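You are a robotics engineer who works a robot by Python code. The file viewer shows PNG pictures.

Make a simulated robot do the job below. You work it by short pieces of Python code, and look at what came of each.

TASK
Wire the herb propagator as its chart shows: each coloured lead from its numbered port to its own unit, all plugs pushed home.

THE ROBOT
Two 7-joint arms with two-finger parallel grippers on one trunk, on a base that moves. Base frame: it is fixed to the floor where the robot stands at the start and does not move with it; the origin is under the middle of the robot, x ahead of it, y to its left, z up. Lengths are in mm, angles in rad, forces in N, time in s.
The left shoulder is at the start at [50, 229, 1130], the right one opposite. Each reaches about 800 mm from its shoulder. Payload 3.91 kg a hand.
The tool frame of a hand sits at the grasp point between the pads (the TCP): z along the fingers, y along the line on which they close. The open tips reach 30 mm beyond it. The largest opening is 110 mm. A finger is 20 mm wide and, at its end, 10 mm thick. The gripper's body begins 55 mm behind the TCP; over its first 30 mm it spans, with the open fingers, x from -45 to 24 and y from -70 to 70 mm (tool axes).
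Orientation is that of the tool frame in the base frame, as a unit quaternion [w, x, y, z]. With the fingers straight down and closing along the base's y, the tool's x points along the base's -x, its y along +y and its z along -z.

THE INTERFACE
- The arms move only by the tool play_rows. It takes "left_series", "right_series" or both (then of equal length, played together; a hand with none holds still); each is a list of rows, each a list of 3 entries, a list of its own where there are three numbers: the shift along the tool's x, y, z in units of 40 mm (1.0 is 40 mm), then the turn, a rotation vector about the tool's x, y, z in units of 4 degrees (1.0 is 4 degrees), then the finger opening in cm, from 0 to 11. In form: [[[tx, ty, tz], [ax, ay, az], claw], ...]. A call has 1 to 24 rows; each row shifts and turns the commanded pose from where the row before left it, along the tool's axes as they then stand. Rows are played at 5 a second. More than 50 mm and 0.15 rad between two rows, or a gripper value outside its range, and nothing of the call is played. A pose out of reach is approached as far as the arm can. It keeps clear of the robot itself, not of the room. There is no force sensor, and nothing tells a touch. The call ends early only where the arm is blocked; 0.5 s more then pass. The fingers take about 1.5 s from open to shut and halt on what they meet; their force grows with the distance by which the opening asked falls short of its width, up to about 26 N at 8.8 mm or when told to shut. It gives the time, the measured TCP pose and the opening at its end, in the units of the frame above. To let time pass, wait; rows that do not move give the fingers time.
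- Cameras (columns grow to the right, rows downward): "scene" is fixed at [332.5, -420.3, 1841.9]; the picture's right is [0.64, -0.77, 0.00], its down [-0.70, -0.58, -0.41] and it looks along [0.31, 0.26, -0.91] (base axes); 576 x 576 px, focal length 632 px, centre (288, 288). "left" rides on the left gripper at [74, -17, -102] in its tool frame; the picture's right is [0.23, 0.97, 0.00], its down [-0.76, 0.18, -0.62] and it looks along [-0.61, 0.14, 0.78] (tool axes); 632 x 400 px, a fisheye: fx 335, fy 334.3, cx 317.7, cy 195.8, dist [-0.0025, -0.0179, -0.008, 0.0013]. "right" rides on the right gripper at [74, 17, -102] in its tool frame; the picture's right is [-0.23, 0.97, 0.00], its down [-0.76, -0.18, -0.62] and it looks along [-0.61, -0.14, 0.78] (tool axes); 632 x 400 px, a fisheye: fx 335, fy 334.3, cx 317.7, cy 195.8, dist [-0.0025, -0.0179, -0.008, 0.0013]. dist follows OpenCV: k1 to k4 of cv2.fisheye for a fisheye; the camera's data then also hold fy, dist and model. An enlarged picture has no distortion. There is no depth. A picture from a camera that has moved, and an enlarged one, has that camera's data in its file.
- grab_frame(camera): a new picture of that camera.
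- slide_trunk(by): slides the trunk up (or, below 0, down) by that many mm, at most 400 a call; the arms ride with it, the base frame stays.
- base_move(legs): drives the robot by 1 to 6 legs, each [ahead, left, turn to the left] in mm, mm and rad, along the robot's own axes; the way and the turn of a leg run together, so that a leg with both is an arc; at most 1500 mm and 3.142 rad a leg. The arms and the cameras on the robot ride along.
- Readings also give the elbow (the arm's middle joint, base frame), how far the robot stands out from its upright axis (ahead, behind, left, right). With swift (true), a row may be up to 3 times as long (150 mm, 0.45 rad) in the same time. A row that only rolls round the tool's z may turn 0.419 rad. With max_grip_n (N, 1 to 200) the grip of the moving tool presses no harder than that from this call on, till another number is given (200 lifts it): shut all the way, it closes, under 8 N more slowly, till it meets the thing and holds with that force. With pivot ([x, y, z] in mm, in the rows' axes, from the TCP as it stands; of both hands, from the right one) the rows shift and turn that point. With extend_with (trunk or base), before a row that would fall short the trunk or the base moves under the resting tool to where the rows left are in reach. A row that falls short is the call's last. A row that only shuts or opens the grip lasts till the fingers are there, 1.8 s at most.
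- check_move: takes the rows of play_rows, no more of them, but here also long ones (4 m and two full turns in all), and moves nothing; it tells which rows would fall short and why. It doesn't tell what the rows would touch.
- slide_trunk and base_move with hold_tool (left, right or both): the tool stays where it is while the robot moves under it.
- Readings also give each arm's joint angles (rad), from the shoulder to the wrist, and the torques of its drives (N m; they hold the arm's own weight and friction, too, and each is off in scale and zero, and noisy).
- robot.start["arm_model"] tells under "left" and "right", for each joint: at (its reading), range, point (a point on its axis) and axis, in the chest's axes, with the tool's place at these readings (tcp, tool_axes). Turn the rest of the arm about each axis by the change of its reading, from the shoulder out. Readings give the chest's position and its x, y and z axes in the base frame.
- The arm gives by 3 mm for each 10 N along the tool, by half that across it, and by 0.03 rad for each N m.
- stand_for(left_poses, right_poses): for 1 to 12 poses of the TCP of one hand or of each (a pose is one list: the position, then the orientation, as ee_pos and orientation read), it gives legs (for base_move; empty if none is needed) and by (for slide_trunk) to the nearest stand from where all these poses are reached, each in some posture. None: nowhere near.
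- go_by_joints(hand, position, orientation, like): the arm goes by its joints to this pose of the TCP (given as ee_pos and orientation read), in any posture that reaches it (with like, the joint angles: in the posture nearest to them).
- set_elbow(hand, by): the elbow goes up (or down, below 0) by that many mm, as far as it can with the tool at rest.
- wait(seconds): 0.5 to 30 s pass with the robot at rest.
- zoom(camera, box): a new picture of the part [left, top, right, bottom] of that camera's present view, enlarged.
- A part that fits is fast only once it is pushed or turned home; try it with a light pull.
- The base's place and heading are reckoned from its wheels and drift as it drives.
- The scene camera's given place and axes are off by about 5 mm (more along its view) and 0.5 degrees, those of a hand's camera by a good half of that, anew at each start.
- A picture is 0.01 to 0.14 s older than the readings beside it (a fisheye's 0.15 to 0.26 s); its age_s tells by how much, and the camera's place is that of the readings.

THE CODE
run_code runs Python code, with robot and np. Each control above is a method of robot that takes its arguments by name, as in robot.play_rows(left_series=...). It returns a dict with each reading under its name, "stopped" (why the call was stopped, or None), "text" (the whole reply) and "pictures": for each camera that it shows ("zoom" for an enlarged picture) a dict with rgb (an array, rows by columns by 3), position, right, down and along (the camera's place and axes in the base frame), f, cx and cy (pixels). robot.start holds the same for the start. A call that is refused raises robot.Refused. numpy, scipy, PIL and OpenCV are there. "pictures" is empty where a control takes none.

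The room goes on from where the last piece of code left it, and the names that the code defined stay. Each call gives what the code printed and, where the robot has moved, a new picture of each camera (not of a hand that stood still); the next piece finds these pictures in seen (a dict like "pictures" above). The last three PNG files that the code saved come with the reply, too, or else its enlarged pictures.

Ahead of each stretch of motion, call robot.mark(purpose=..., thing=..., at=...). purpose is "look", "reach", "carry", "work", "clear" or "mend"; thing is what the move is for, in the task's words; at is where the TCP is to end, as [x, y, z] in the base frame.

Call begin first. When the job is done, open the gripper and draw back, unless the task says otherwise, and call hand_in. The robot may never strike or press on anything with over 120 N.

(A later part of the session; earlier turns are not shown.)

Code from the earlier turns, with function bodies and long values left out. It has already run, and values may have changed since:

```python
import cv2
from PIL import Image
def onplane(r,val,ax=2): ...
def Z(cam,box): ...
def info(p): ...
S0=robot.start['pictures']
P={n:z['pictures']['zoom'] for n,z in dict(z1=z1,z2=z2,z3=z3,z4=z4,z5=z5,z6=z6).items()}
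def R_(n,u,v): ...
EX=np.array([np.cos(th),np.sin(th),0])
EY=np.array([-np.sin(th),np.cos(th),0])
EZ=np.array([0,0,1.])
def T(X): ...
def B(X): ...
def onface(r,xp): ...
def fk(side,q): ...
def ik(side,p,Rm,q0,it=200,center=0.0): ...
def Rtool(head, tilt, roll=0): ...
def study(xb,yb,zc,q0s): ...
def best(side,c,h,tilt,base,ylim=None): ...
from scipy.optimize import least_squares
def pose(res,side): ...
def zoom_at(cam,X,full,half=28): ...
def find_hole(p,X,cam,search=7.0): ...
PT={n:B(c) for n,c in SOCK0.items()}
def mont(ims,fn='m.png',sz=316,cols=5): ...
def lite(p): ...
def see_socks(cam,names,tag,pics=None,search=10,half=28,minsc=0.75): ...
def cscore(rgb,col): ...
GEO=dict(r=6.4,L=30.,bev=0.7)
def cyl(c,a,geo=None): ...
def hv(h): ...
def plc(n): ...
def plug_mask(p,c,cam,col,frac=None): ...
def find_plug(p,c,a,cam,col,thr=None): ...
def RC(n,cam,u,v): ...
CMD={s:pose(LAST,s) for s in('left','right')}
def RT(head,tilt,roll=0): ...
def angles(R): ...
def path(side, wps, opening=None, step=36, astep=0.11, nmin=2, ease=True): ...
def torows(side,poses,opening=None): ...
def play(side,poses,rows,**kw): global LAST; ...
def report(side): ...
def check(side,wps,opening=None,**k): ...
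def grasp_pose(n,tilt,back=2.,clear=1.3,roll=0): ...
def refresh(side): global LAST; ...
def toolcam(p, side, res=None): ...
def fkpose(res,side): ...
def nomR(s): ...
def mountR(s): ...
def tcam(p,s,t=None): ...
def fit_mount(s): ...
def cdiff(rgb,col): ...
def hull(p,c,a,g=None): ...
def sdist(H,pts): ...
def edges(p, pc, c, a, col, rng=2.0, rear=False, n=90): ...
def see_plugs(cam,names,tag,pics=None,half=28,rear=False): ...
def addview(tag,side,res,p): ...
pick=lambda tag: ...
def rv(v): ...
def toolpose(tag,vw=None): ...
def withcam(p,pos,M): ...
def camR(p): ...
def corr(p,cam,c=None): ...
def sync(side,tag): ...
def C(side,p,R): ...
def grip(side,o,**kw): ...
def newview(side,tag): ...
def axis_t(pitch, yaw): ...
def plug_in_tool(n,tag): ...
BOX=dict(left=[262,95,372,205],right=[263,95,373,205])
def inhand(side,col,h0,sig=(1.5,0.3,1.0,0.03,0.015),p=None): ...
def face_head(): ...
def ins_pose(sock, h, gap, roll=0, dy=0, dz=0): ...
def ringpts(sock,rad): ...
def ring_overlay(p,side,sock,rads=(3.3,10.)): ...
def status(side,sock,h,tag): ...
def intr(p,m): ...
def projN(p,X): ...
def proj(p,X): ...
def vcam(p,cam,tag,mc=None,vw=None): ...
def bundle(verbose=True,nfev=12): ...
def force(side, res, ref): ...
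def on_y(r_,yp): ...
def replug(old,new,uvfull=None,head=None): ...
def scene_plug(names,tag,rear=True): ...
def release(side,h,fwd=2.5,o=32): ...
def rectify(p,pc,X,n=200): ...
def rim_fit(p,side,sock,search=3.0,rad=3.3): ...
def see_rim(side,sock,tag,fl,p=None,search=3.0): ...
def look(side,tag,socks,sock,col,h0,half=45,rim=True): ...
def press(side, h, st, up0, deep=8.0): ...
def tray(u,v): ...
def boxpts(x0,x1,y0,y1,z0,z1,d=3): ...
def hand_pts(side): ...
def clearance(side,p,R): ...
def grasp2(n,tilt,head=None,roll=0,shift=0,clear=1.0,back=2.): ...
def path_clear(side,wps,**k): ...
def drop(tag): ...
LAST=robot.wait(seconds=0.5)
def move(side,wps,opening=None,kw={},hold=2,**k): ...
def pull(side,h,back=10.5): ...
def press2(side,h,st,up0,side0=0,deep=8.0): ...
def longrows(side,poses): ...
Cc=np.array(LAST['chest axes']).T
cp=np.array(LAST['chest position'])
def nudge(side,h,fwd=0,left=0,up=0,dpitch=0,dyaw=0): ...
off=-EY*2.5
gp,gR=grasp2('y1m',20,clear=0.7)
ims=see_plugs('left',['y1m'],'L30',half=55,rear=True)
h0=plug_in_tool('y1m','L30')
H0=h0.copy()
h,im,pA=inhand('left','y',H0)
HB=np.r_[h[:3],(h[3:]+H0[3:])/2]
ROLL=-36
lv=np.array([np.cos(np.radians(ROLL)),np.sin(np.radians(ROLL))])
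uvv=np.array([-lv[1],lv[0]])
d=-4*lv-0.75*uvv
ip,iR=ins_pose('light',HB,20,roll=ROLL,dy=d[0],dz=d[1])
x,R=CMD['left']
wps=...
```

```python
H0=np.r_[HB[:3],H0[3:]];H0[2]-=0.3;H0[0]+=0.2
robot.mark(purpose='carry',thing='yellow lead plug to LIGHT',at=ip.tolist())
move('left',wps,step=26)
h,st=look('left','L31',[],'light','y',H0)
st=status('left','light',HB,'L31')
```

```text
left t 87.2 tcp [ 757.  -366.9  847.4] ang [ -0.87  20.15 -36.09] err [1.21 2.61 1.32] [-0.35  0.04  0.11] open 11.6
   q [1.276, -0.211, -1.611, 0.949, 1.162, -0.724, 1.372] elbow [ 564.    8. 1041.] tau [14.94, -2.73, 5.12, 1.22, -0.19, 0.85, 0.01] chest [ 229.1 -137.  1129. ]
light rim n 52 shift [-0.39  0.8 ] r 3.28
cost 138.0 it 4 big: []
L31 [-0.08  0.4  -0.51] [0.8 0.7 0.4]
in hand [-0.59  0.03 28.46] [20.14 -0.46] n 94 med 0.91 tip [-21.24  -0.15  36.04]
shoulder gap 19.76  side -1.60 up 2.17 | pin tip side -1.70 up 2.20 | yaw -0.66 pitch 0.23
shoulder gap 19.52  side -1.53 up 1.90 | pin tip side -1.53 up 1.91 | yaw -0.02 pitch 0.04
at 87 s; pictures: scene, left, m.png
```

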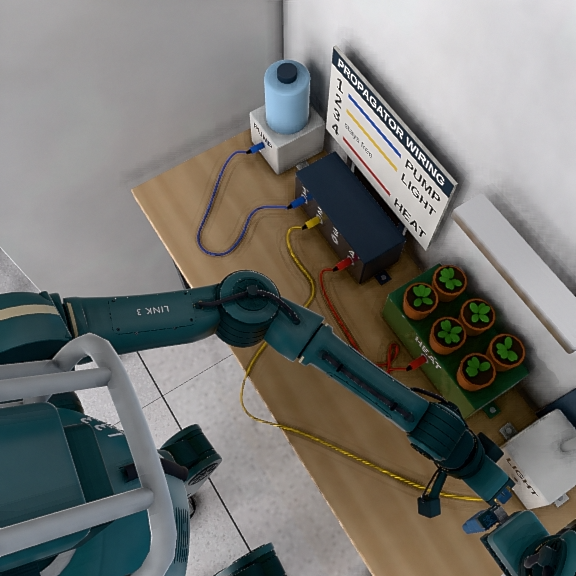

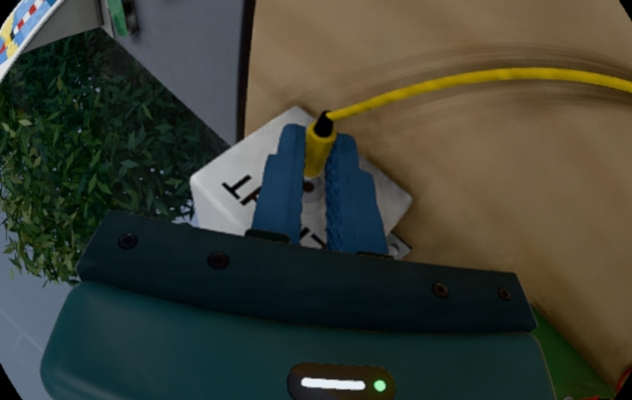

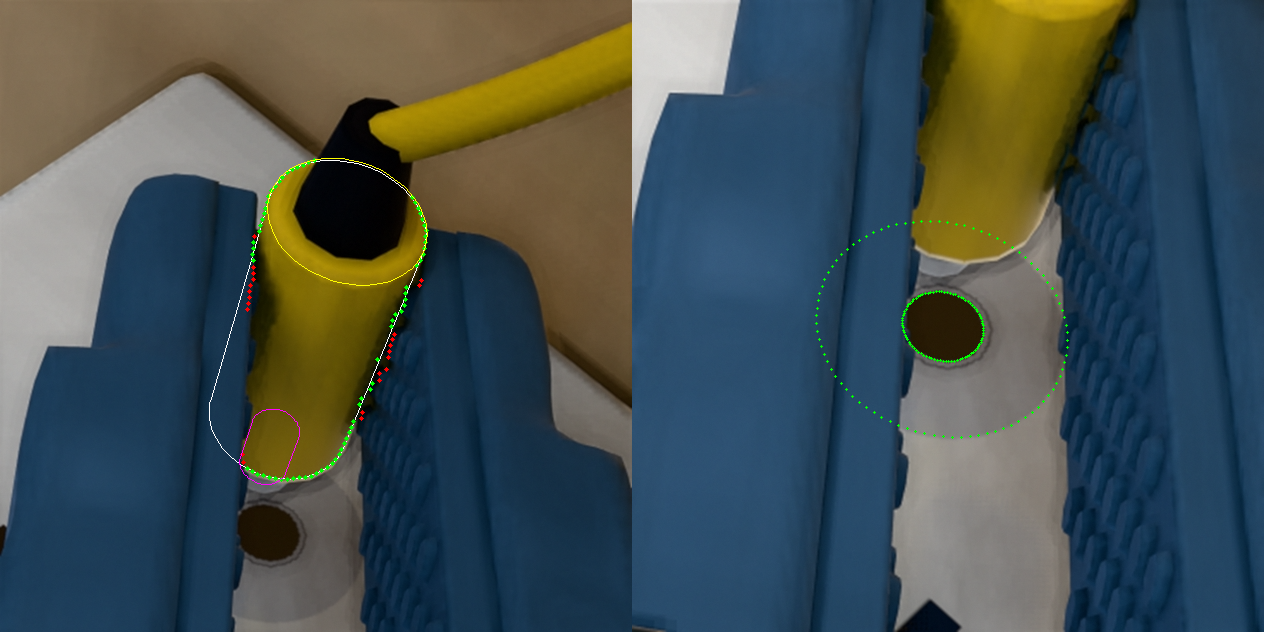

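```python
bs=-0.7*uvv
tp=nudge('left',HB,fwd=st[0]-11,left=bs[0]-st[1],up=bs[1]-st[2])
robot.mark(purpose='carry',thing='yellow lead plug to LIGHT',at=ins_pose('light',HB,11,roll=ROLL)[0].tolist())
move('left',[tp],step=6,ease=False,hold=1)
h,st=look('left','L32',[],'light','y',H0)
st=status('left','light',HB,'L32');print(bs)
```

```text
left t 88.1 tcp [ 765.5 -367.5  846.3] ang [ -0.87  20.15 -36.09] err [1.18 0.97 2.69] [-0.35  0.04  0.11] open 11.6
   q [1.267, -0.23, -1.599, 0.89, 1.194, -0.716, 1.309] elbow [ 562.    1. 1040.] tau [14.4, -3.51, 4.73, 0.98, -0.12, 0.91, 0.11] chest [ 229.1 -137.  1129. ]
light rim n 17 shift [-0.55  0.3 ] r 3.3
cost 138.2 it 4 big: []
L32 [ 0.12  0.41 -0.24] [0.5 0.1 0.5]
in hand [-0.61 -0.01 28.5 ] [19.99 -0.64] n 96 med 0.88 tip [-21.28  -0.26  36.02]
shoulder gap 10.47  side -2.13 up -0.21 | pin tip side -2.25 up -0.13 | yaw -0.75 pitch 0.55
shoulder gap 10.26  side -2.00 up -0.53 | pin tip side -2.01 up -0.51 | yaw -0.04 pitch 0.14
[-0.411 -0.566]
at 88 s; pictures: scene, left, m.png
```

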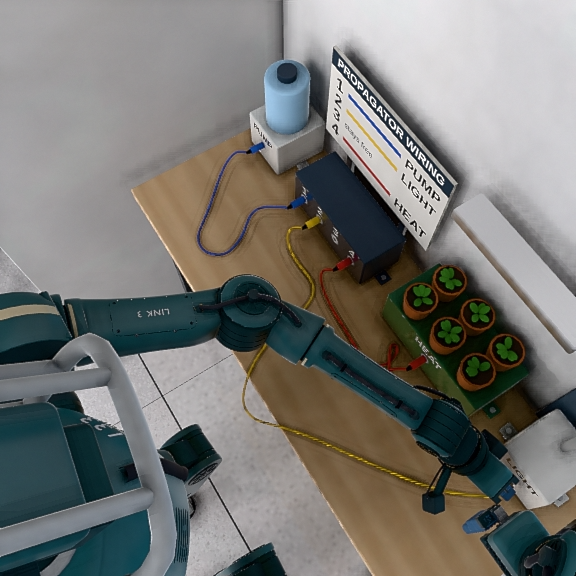

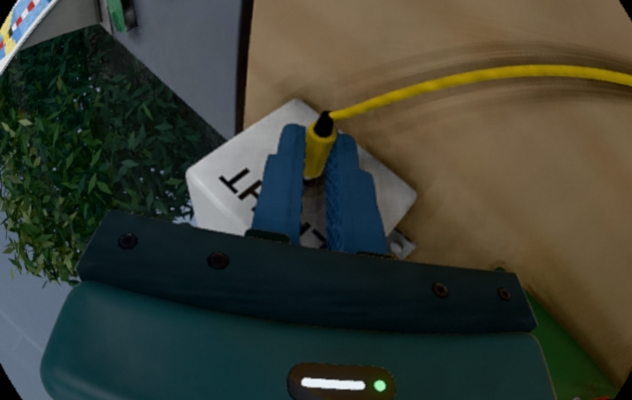

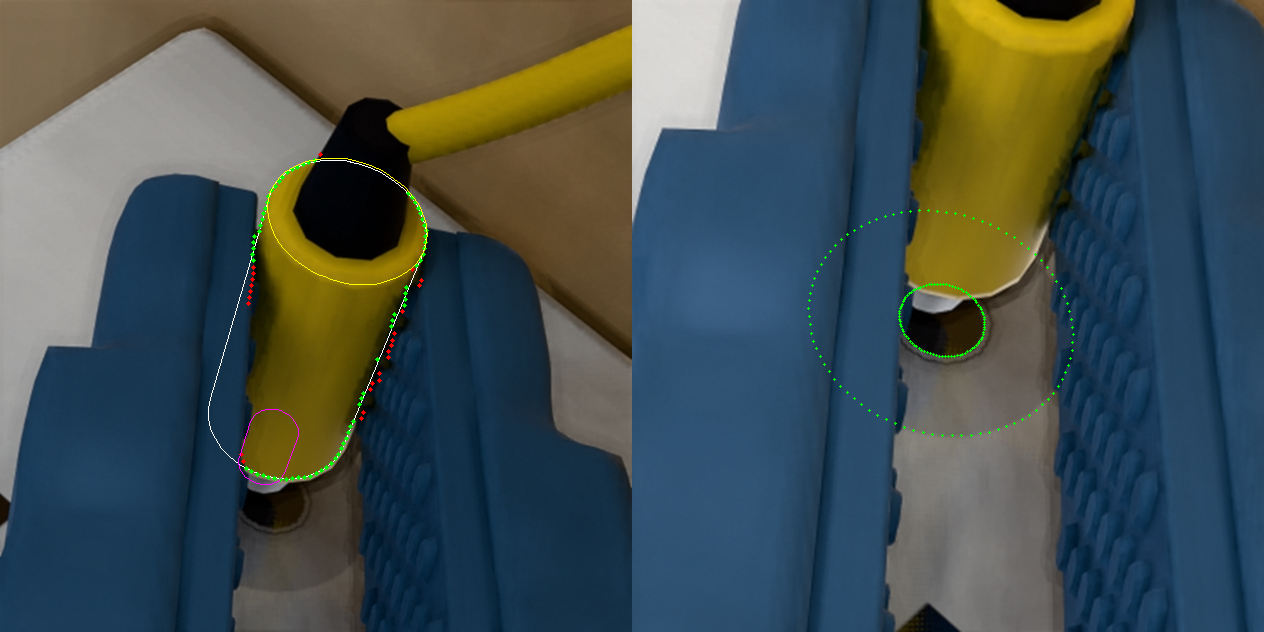

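```python
tp=nudge('left',HB,left=bs[0]-st[1],up=bs[1]-st[2])
move('left',[tp],nmin=1,ease=False,hold=1)
h,st=look('left','L33',[],'light','y',H0)
st=status('left','light',HB,'L33');print(bs)
```

```text
left t 88.7 tcp [ 764.  -365.7  845.8] ang [ -1.    20.18 -36.07] err [-0.37  1.2   2.22] [-0.34  0.01 -0.  ] open 11.6
   q [1.267, -0.223, -1.599, 0.901, 1.19, -0.716, 1.314] elbow [ 561.    5. 1038.] tau [15.0, -2.93, 4.97, 0.99, 0.05, 0.81, -0.04] chest [ 229.1 -137.  1129. ]
light rim n 17 shift [0.94 0.02] r 3.3
cost 138.7 it 4 big: []
L33 [-0.36 -0.59  0.09] [-0.5  0.2 -0.9]
in hand [-0.59 -0.01 28.45] [20.06 -0.6 ] n 95 med 0.96 tip [-21.25  -0.24  36.  ]
shoulder gap 11.83  side -1.79 up -0.13 | pin tip side -1.93 up -0.05 | yaw -0.89 pitch 0.49
shoulder gap 11.59  side -1.68 up -0.45 | pin tip side -1.71 up -0.43 | yaw -0.18 pitch 0.16
[-0.411 -0.566]
at 89 s; pictures: scene, m.png
```

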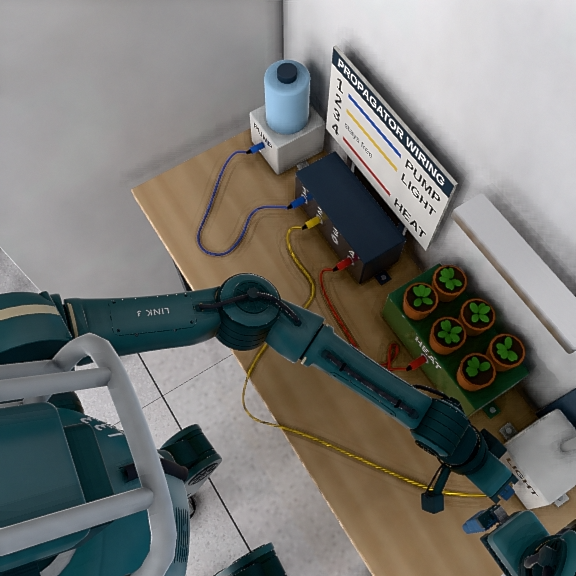

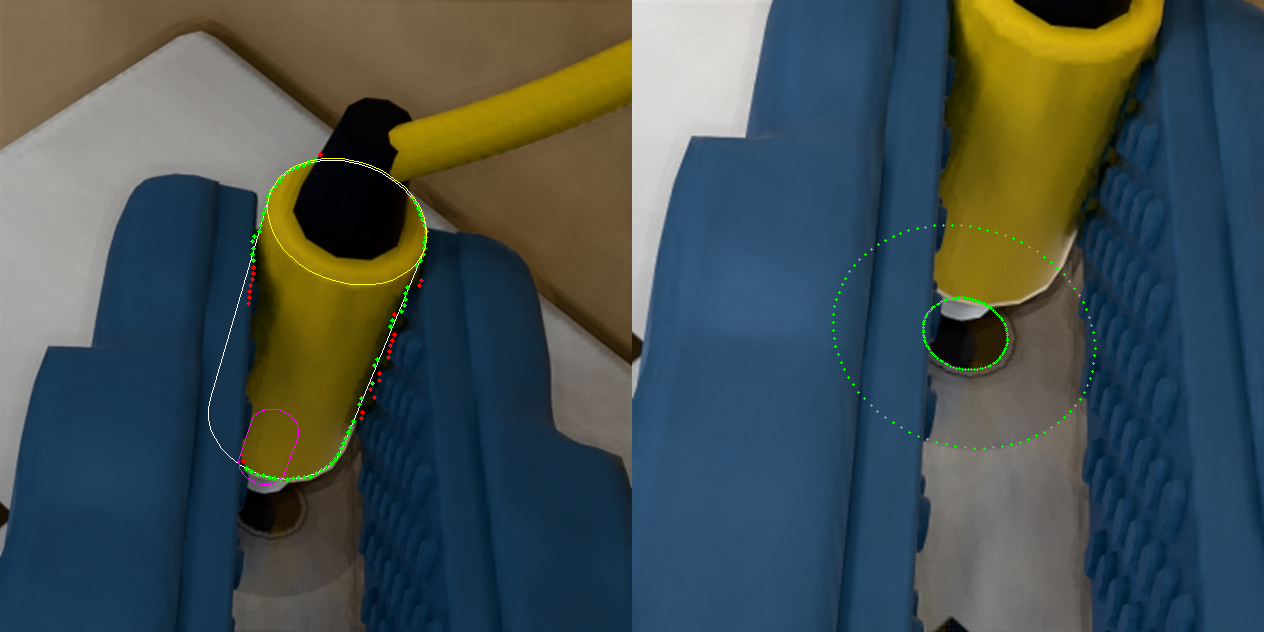

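```python
LAST=robot.wait(seconds=0.5);report('left');drop('L33')
h,st=look('left','L33',[],'light','y',H0)
st=status('left','light',HB,'L33')
fr=newview('right','R1')
zr=zoom_at('right',PT['light']-EX*10,fr,25)
x,R=toolpose('L33');pc=corr(zr,'right');im=ring_overlay(zr,'right','light',(3.3,));a=R@axis_t(*HB[3:]);c=x+R@HB[:3]
cv2.polylines(im,[hull(pc,c+a*(GEO['L']/2+4.5),a,dict(r=2.3,L=9,bev=1.3)).round().astype(np.int32)],True,(255,0,255),1)
mont([zr['rgb'],im],fn='h.png',sz=632)
```

```text
left t 89.2 tcp [ 764.2 -365.7  845.8] ang [ -0.87  20.15 -36.09] err [-0.15  1.16  2.22] [-0.35  0.04  0.11] open 11.6
   q [1.267, -0.223, -1.599, 0.901, 1.19, -0.717, 1.314] elbow [ 561.    5. 1038.] tau [14.89, -3.52, 4.86, 1.01, -0.09, 0.82, 0.05] chest [ 229.1 -137.  1129. ]
cost 138.2 it 4 big: []
L33 [0. 0. 0.] [0. 0. 0.]
in hand [-0.64  0.   28.55] [19.99 -0.58] n 95 med 1.01 tip [-21.32  -0.22  36.07]
shoulder gap 11.34  side -0.93 up -0.29 | pin tip side -1.04 up -0.21 | yaw -0.71 pitch 0.53
shoulder gap 11.18  side -0.80 up -0.56 | pin tip side -0.81 up -0.54 | yaw -0.06 pitch 0.15
at 89 s; pictures: scene, m.png, h.png
```

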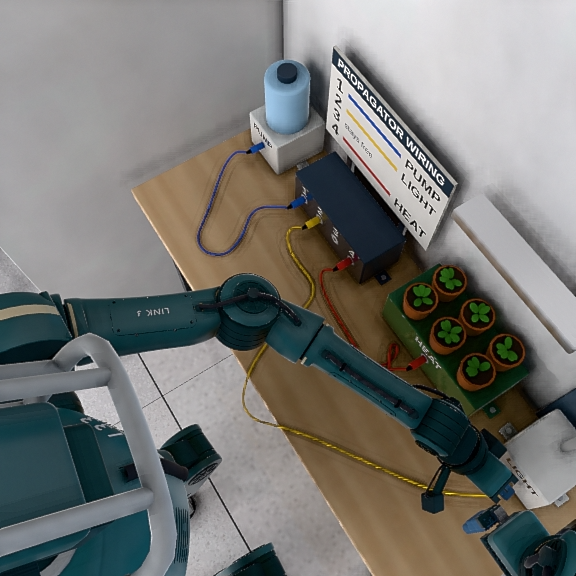

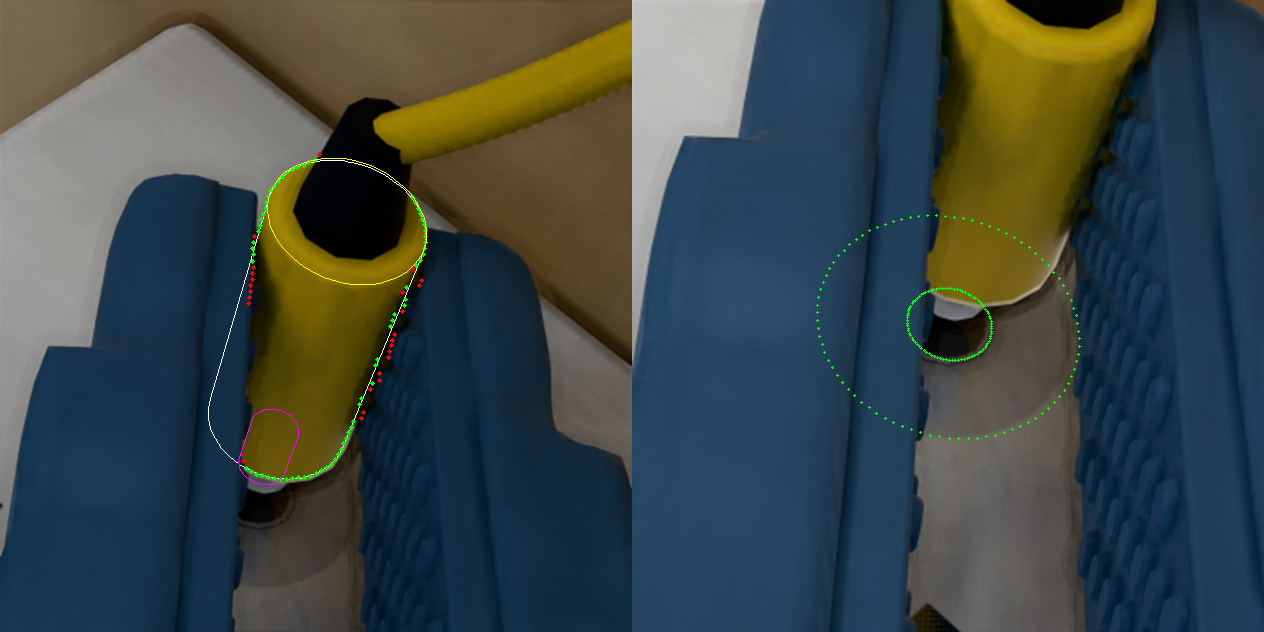

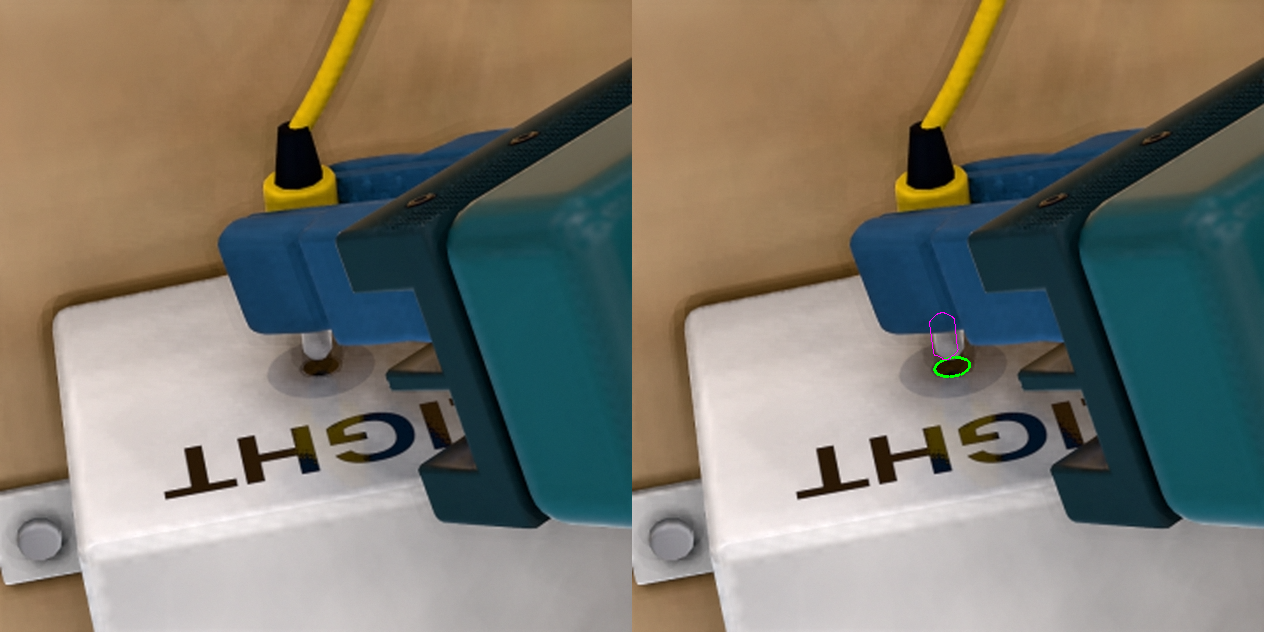

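```python
REF=LAST
robot.mark(purpose='work',thing='yellow lead plug into LIGHT',at=ins_pose('light',HB,0,roll=ROLL)[0].tolist())
st=np.array([11.2,-0.35,0.])
ok=press2('left',HB,st,0.,deep=7.0)
zA=Z('left',BOX['left'])
fl=newview('left','L34');status('left','light',HB,'L34')
z=zoom_at('left',PT['light'],fl,45);zr=zoom_at('right',PT['light']-EX*10,fr,25)
mont([zA['rgb'],z['rgb'],zr['rgb']],sz=632)
```

```text
left t 90.0 tcp [ 769.8 -364.7  845.9] ang [ -0.99  19.8  -36.08] err [-2.21  2.    2.39] [-0.2   0.46 -0.33] open 11.6
   q [1.264, -0.237, -1.583, 0.857, 1.223, -0.719, 1.258] elbow [ 560.   -3. 1040.] tau [15.84, -0.48, 5.4, -0.36, -0.61, 1.14, -0.05] chest [ 228.6 -137.  1129. ]
entering: force [4.2 0.2 0.4] lag 2.2
left t 90.9 tcp [ 775.9 -366.4  845.6] ang [ -0.47  20.2  -35.88] err [-6.06  0.69  2.19] [ 0.19  0.97 -0.25] open 11.6
   q [1.262, -0.258, -1.576, 0.81, 1.229, -0.717, 1.237] elbow [ 561.  -10. 1038.] tau [18.13, 0.49, 5.82, -2.68, -1.38, 2.13, -0.06] chest [ 226.8 -135.7 1128. ]
home: force [12.8 -4.1 -1.2]
shoulder gap -0.14  side -0.58 up -0.65 | pin tip side -0.52 up -0.62 | yaw 0.40 pitch 0.17
at 91 s; pictures: scene, left, m.png
```

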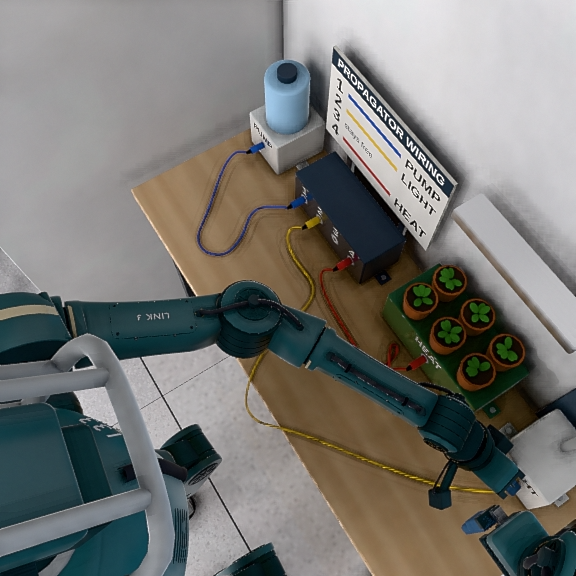

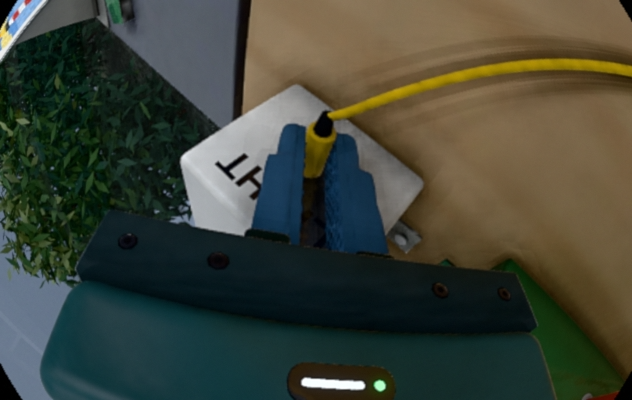

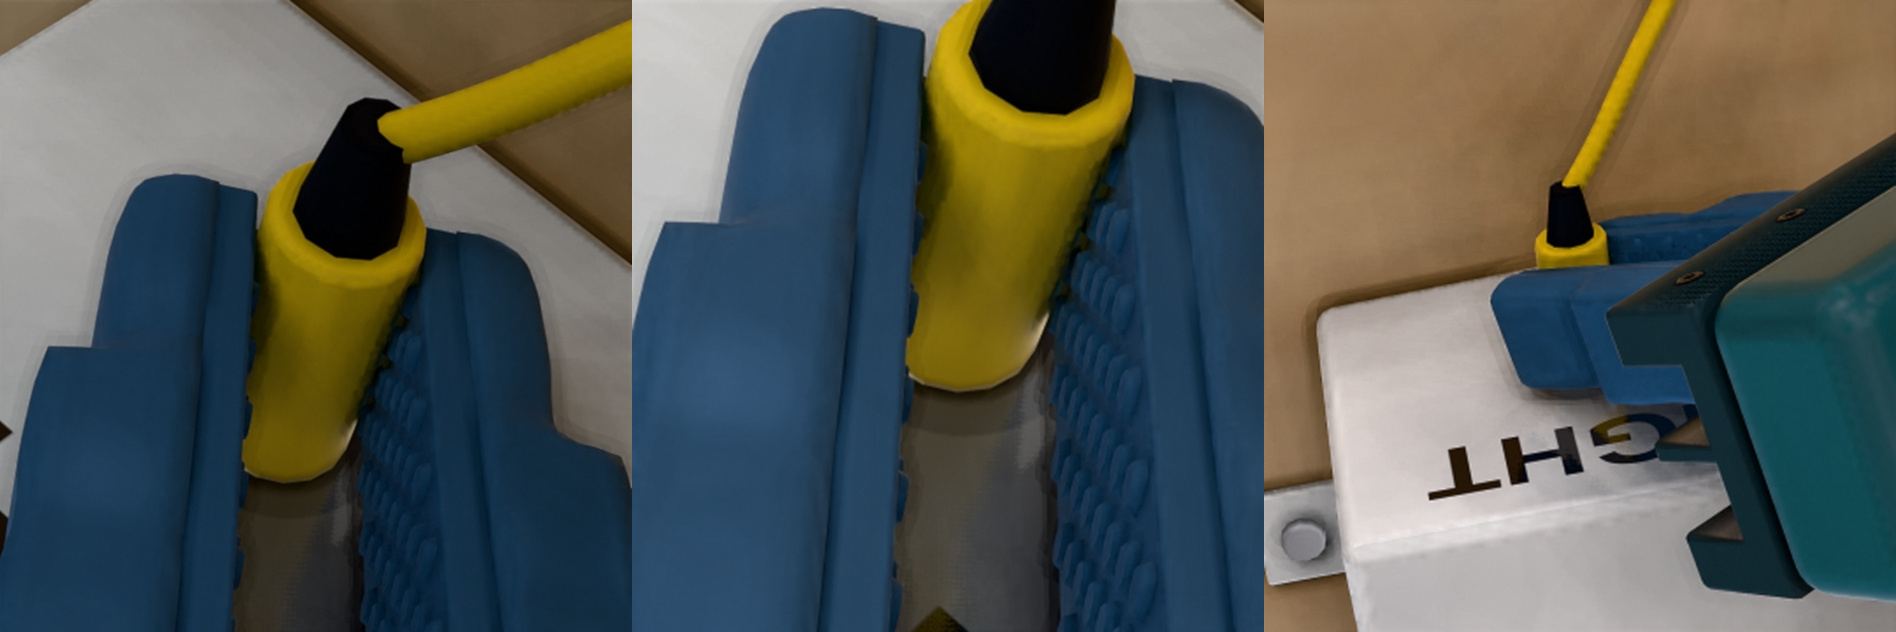

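```python
robot.mark(purpose='work',thing='yellow lead plug in LIGHT, light pull',at=ins_pose('light',HB,0,roll=ROLL)[0].tolist())
move('left',[nudge('left',HB,fwd=-9.0,up=-0.3,dpitch=-1.7)],step=4,ease=False,hold=2)
print('force',force('left',LAST,REF))
zB=Z('left',BOX['left']);zr2=zoom_at('right',PT['light']-EX*10,fr,25)
d=np.abs(zB['rgb'].astype(int)-zA['rgb']).clip(0,63).astype(np.uint8)*4
mont([zB['rgb'],d,zr2['rgb']],sz=632)
```

```text
left t 91.9 tcp [ 776.2 -366.   845.8] ang [ -1.12  19.84 -36.06] err [2.44 0.6  2.1 ] [-0.33 -0.   -0.11] open 11.6
   q [1.26, -0.251, -1.566, 0.817, 1.241, -0.721, 1.215] elbow [ 559.   -4. 1039.] tau [13.62, -2.84, 3.64, 1.17, 0.13, -0.05, 0.05] chest [ 227.9 -136.7 1128.9]
force [-3.3  3.3 -1.1]
at 92 s; pictures: scene, m.png
```

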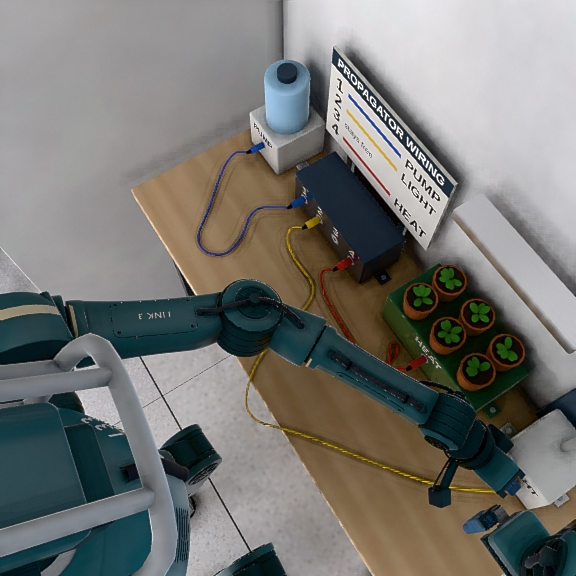

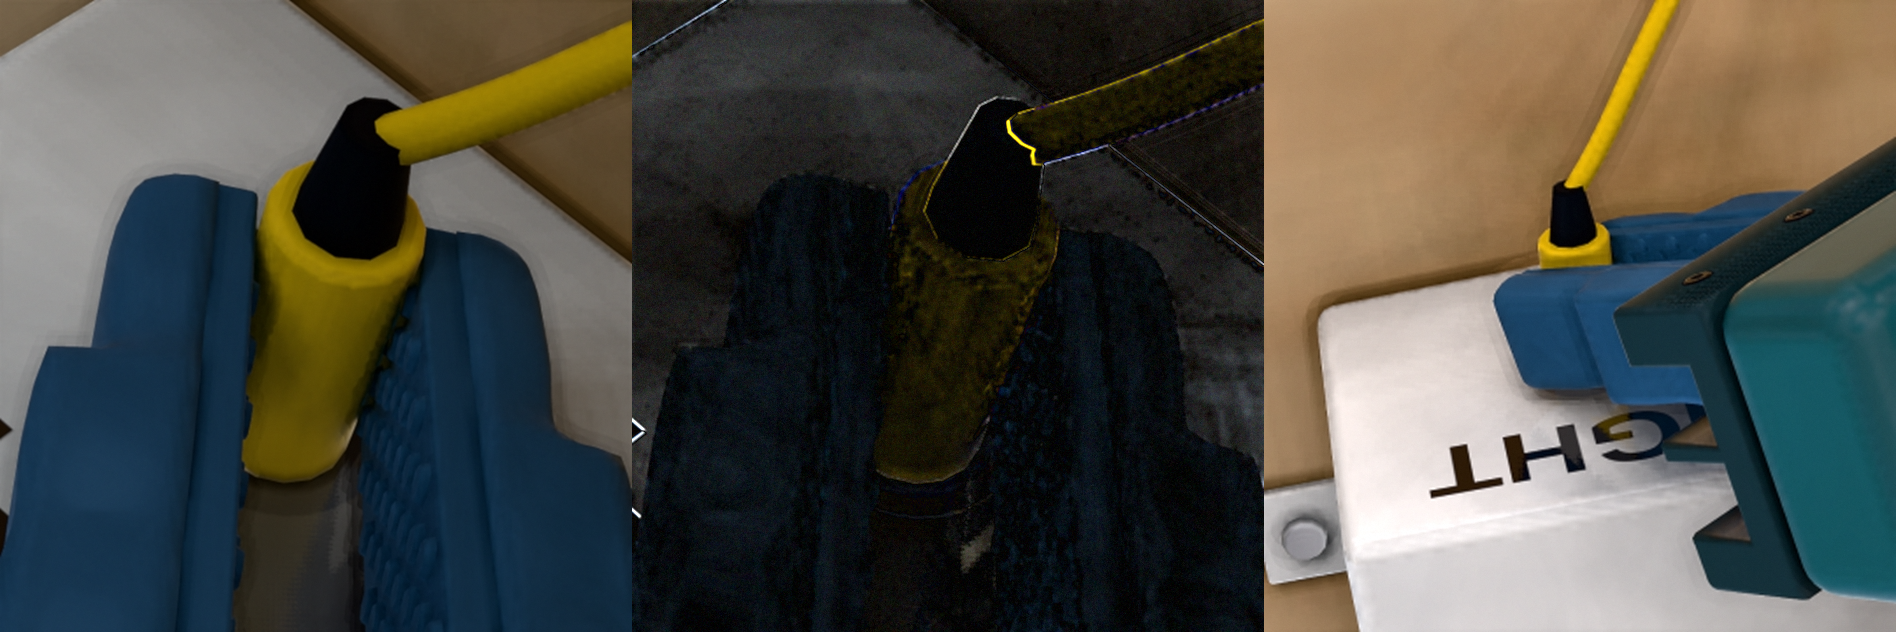

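```python
endp=B([590,20,1040])
robot.mark(purpose='clear',thing='yellow lead plug in LIGHT',at=endp.tolist())
release('left',HB,fwd=2,o=34)
x,R=CMD['left']
wps=[(x-R[:,2]*40,R),(B([680,-200,965]),RT(0,18,-18)),(endp,RT(0,14,0))]
path_clear('left',wps)
move('left',wps,opening=70,step=40)
ims=[];Fit={}
for n,col in dict(pump='b',p1='b',p2='y',p4='r',heat='r',light='y').items():
    a=hv(np.radians(face_head()-18));c0=PT[n]-a*GEO['L']/2;p=zoom_at('scene',PT[n]-a*15,S0['scene'],24);pc=corr(p,'scene');g=0.
    for rng in(2.5,1.2):
        E=edges(p,pc,c0-a*g,a,col,rng,rear=True)
        s=least_squares(lambda x:sdist(hull(pc,c0-a*x[0]+EY*x[1],a),E),[g,0],loss='cauchy',f_scale=1.5).x;g=s[0]
    print(n,'gap',s.round(2),len(E));im=p['rgb'].copy();cv2.putText(im,n,(10,40),0,1.3,(0,255,0),2);ims.append(im)
mont(ims,cols=3,sz=500)
zS=Z('scene',[150,110,576,536]);Image.fromarray(zS['rgb']).save('h.png')
```

```text
left t 92.6 tcp [ 775.9 -366.   845.8] ang [ -0.99  19.8  -36.08] err [0.12 0.62 2.1 ] [-0.35  0.03 -0.  ] open 33.5
   q [1.258, -0.253, -1.564, 0.813, 1.241, -0.721, 1.211] elbow [ 560.   -3. 1037.] tau [15.41, -3.47, 4.23, 1.14, 0.0, 0.71, 0.05] chest [ 227.4 -136.3 1128.9]
{'rail': ('heat', 30.1), 'box': ('light', 41.4), 'cam': ('light', 121.5)}
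left t 95.7 tcp [ 590.    19.9 1040.8] ang [-0.03 14.15 -0.43] err [ 0.03 -0.1   0.8 ] [-0.46 -0.   -0.03] open 69.8
   q [1.831, 0.867, -1.487, 2.286, 1.639, -1.632, 1.428] elbow [ 489.  317. 1188.] tau [10.34, -1.8, 4.57, -2.33, -0.17, 0.01, 0.0] chest [ 227.9 -136.  1134.1]
pump gap [-0.37  0.17] 81
p1 gap [-0.37  0.05] 82
p2 gap [-0.24 -0.12] 80
p4 gap [-0.38  0.1 ] 81
heat gap [-0.42  0.04] 80
light gap [-0.44  0.19] 80
at 96 s; pictures: scene, left, m.png, h.png
```

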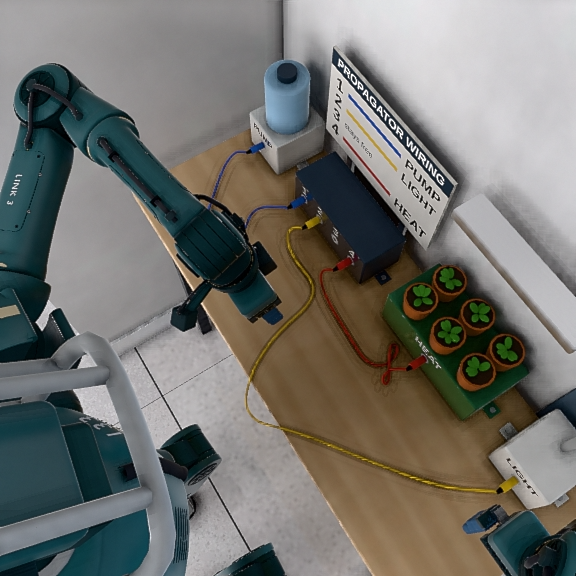

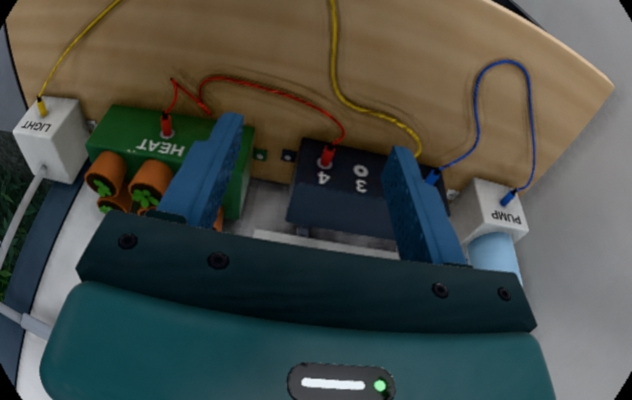

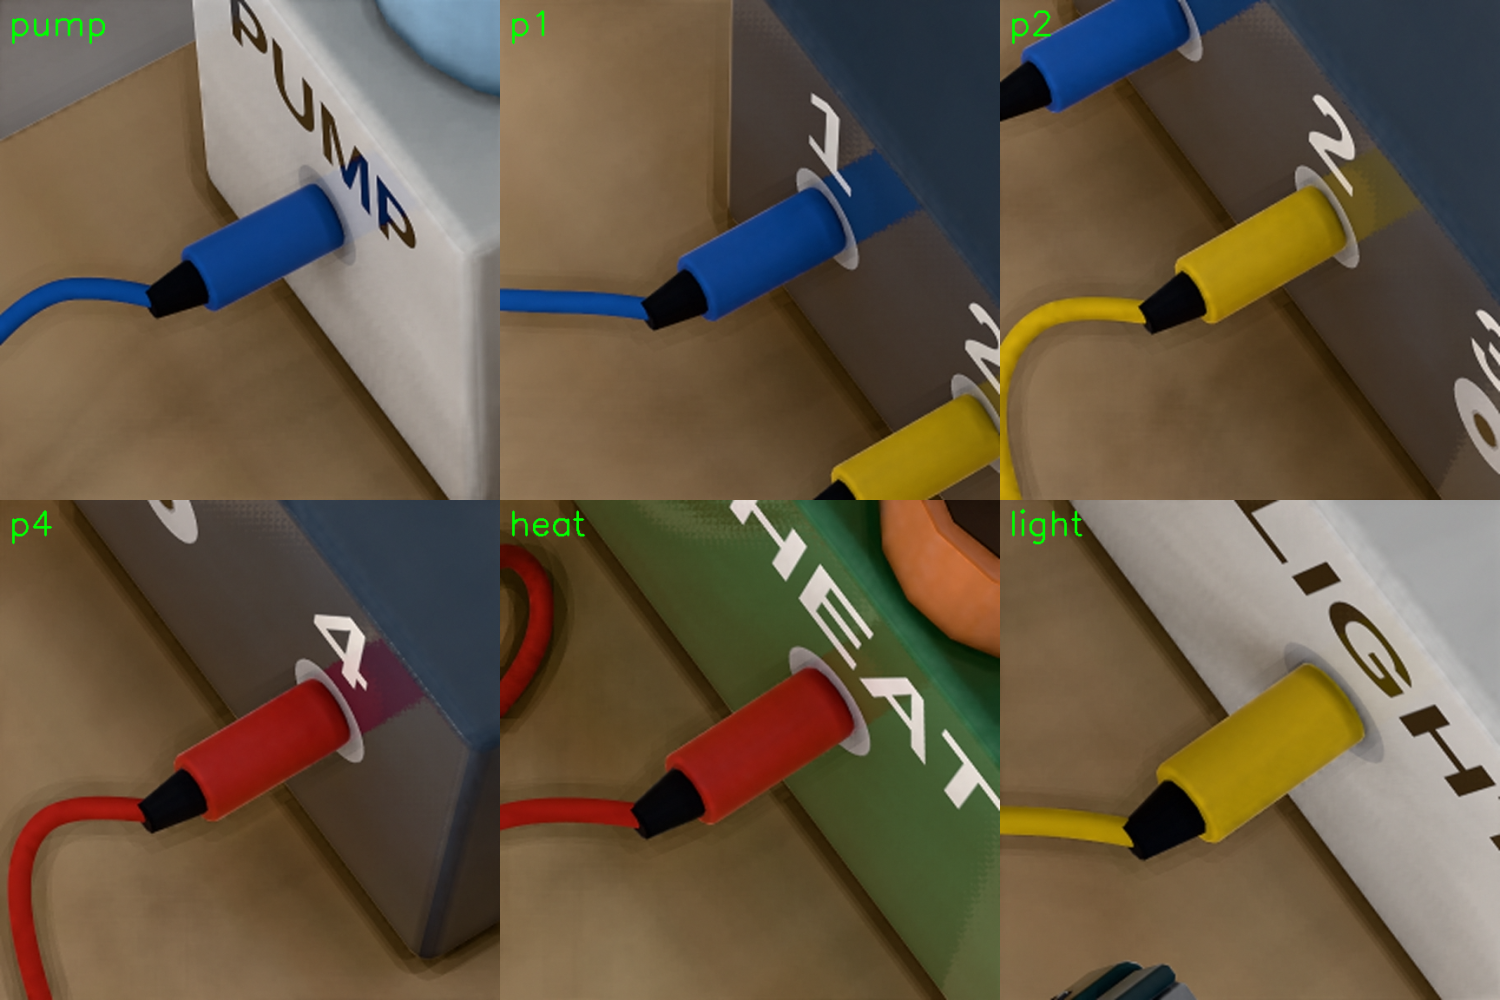

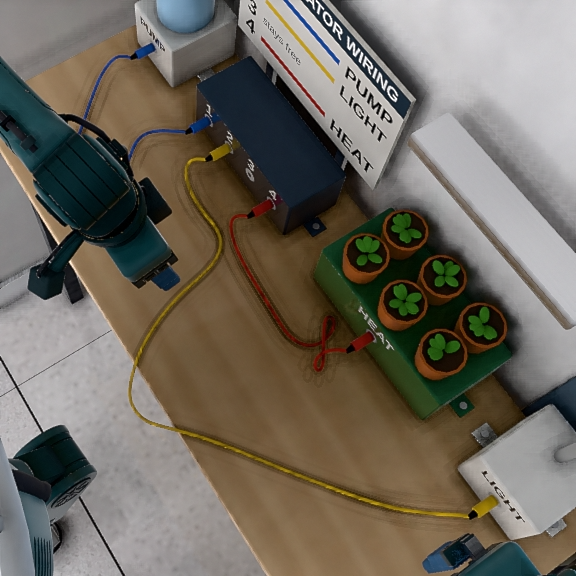

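Request:
hand_in()

```text
Handed in.
```

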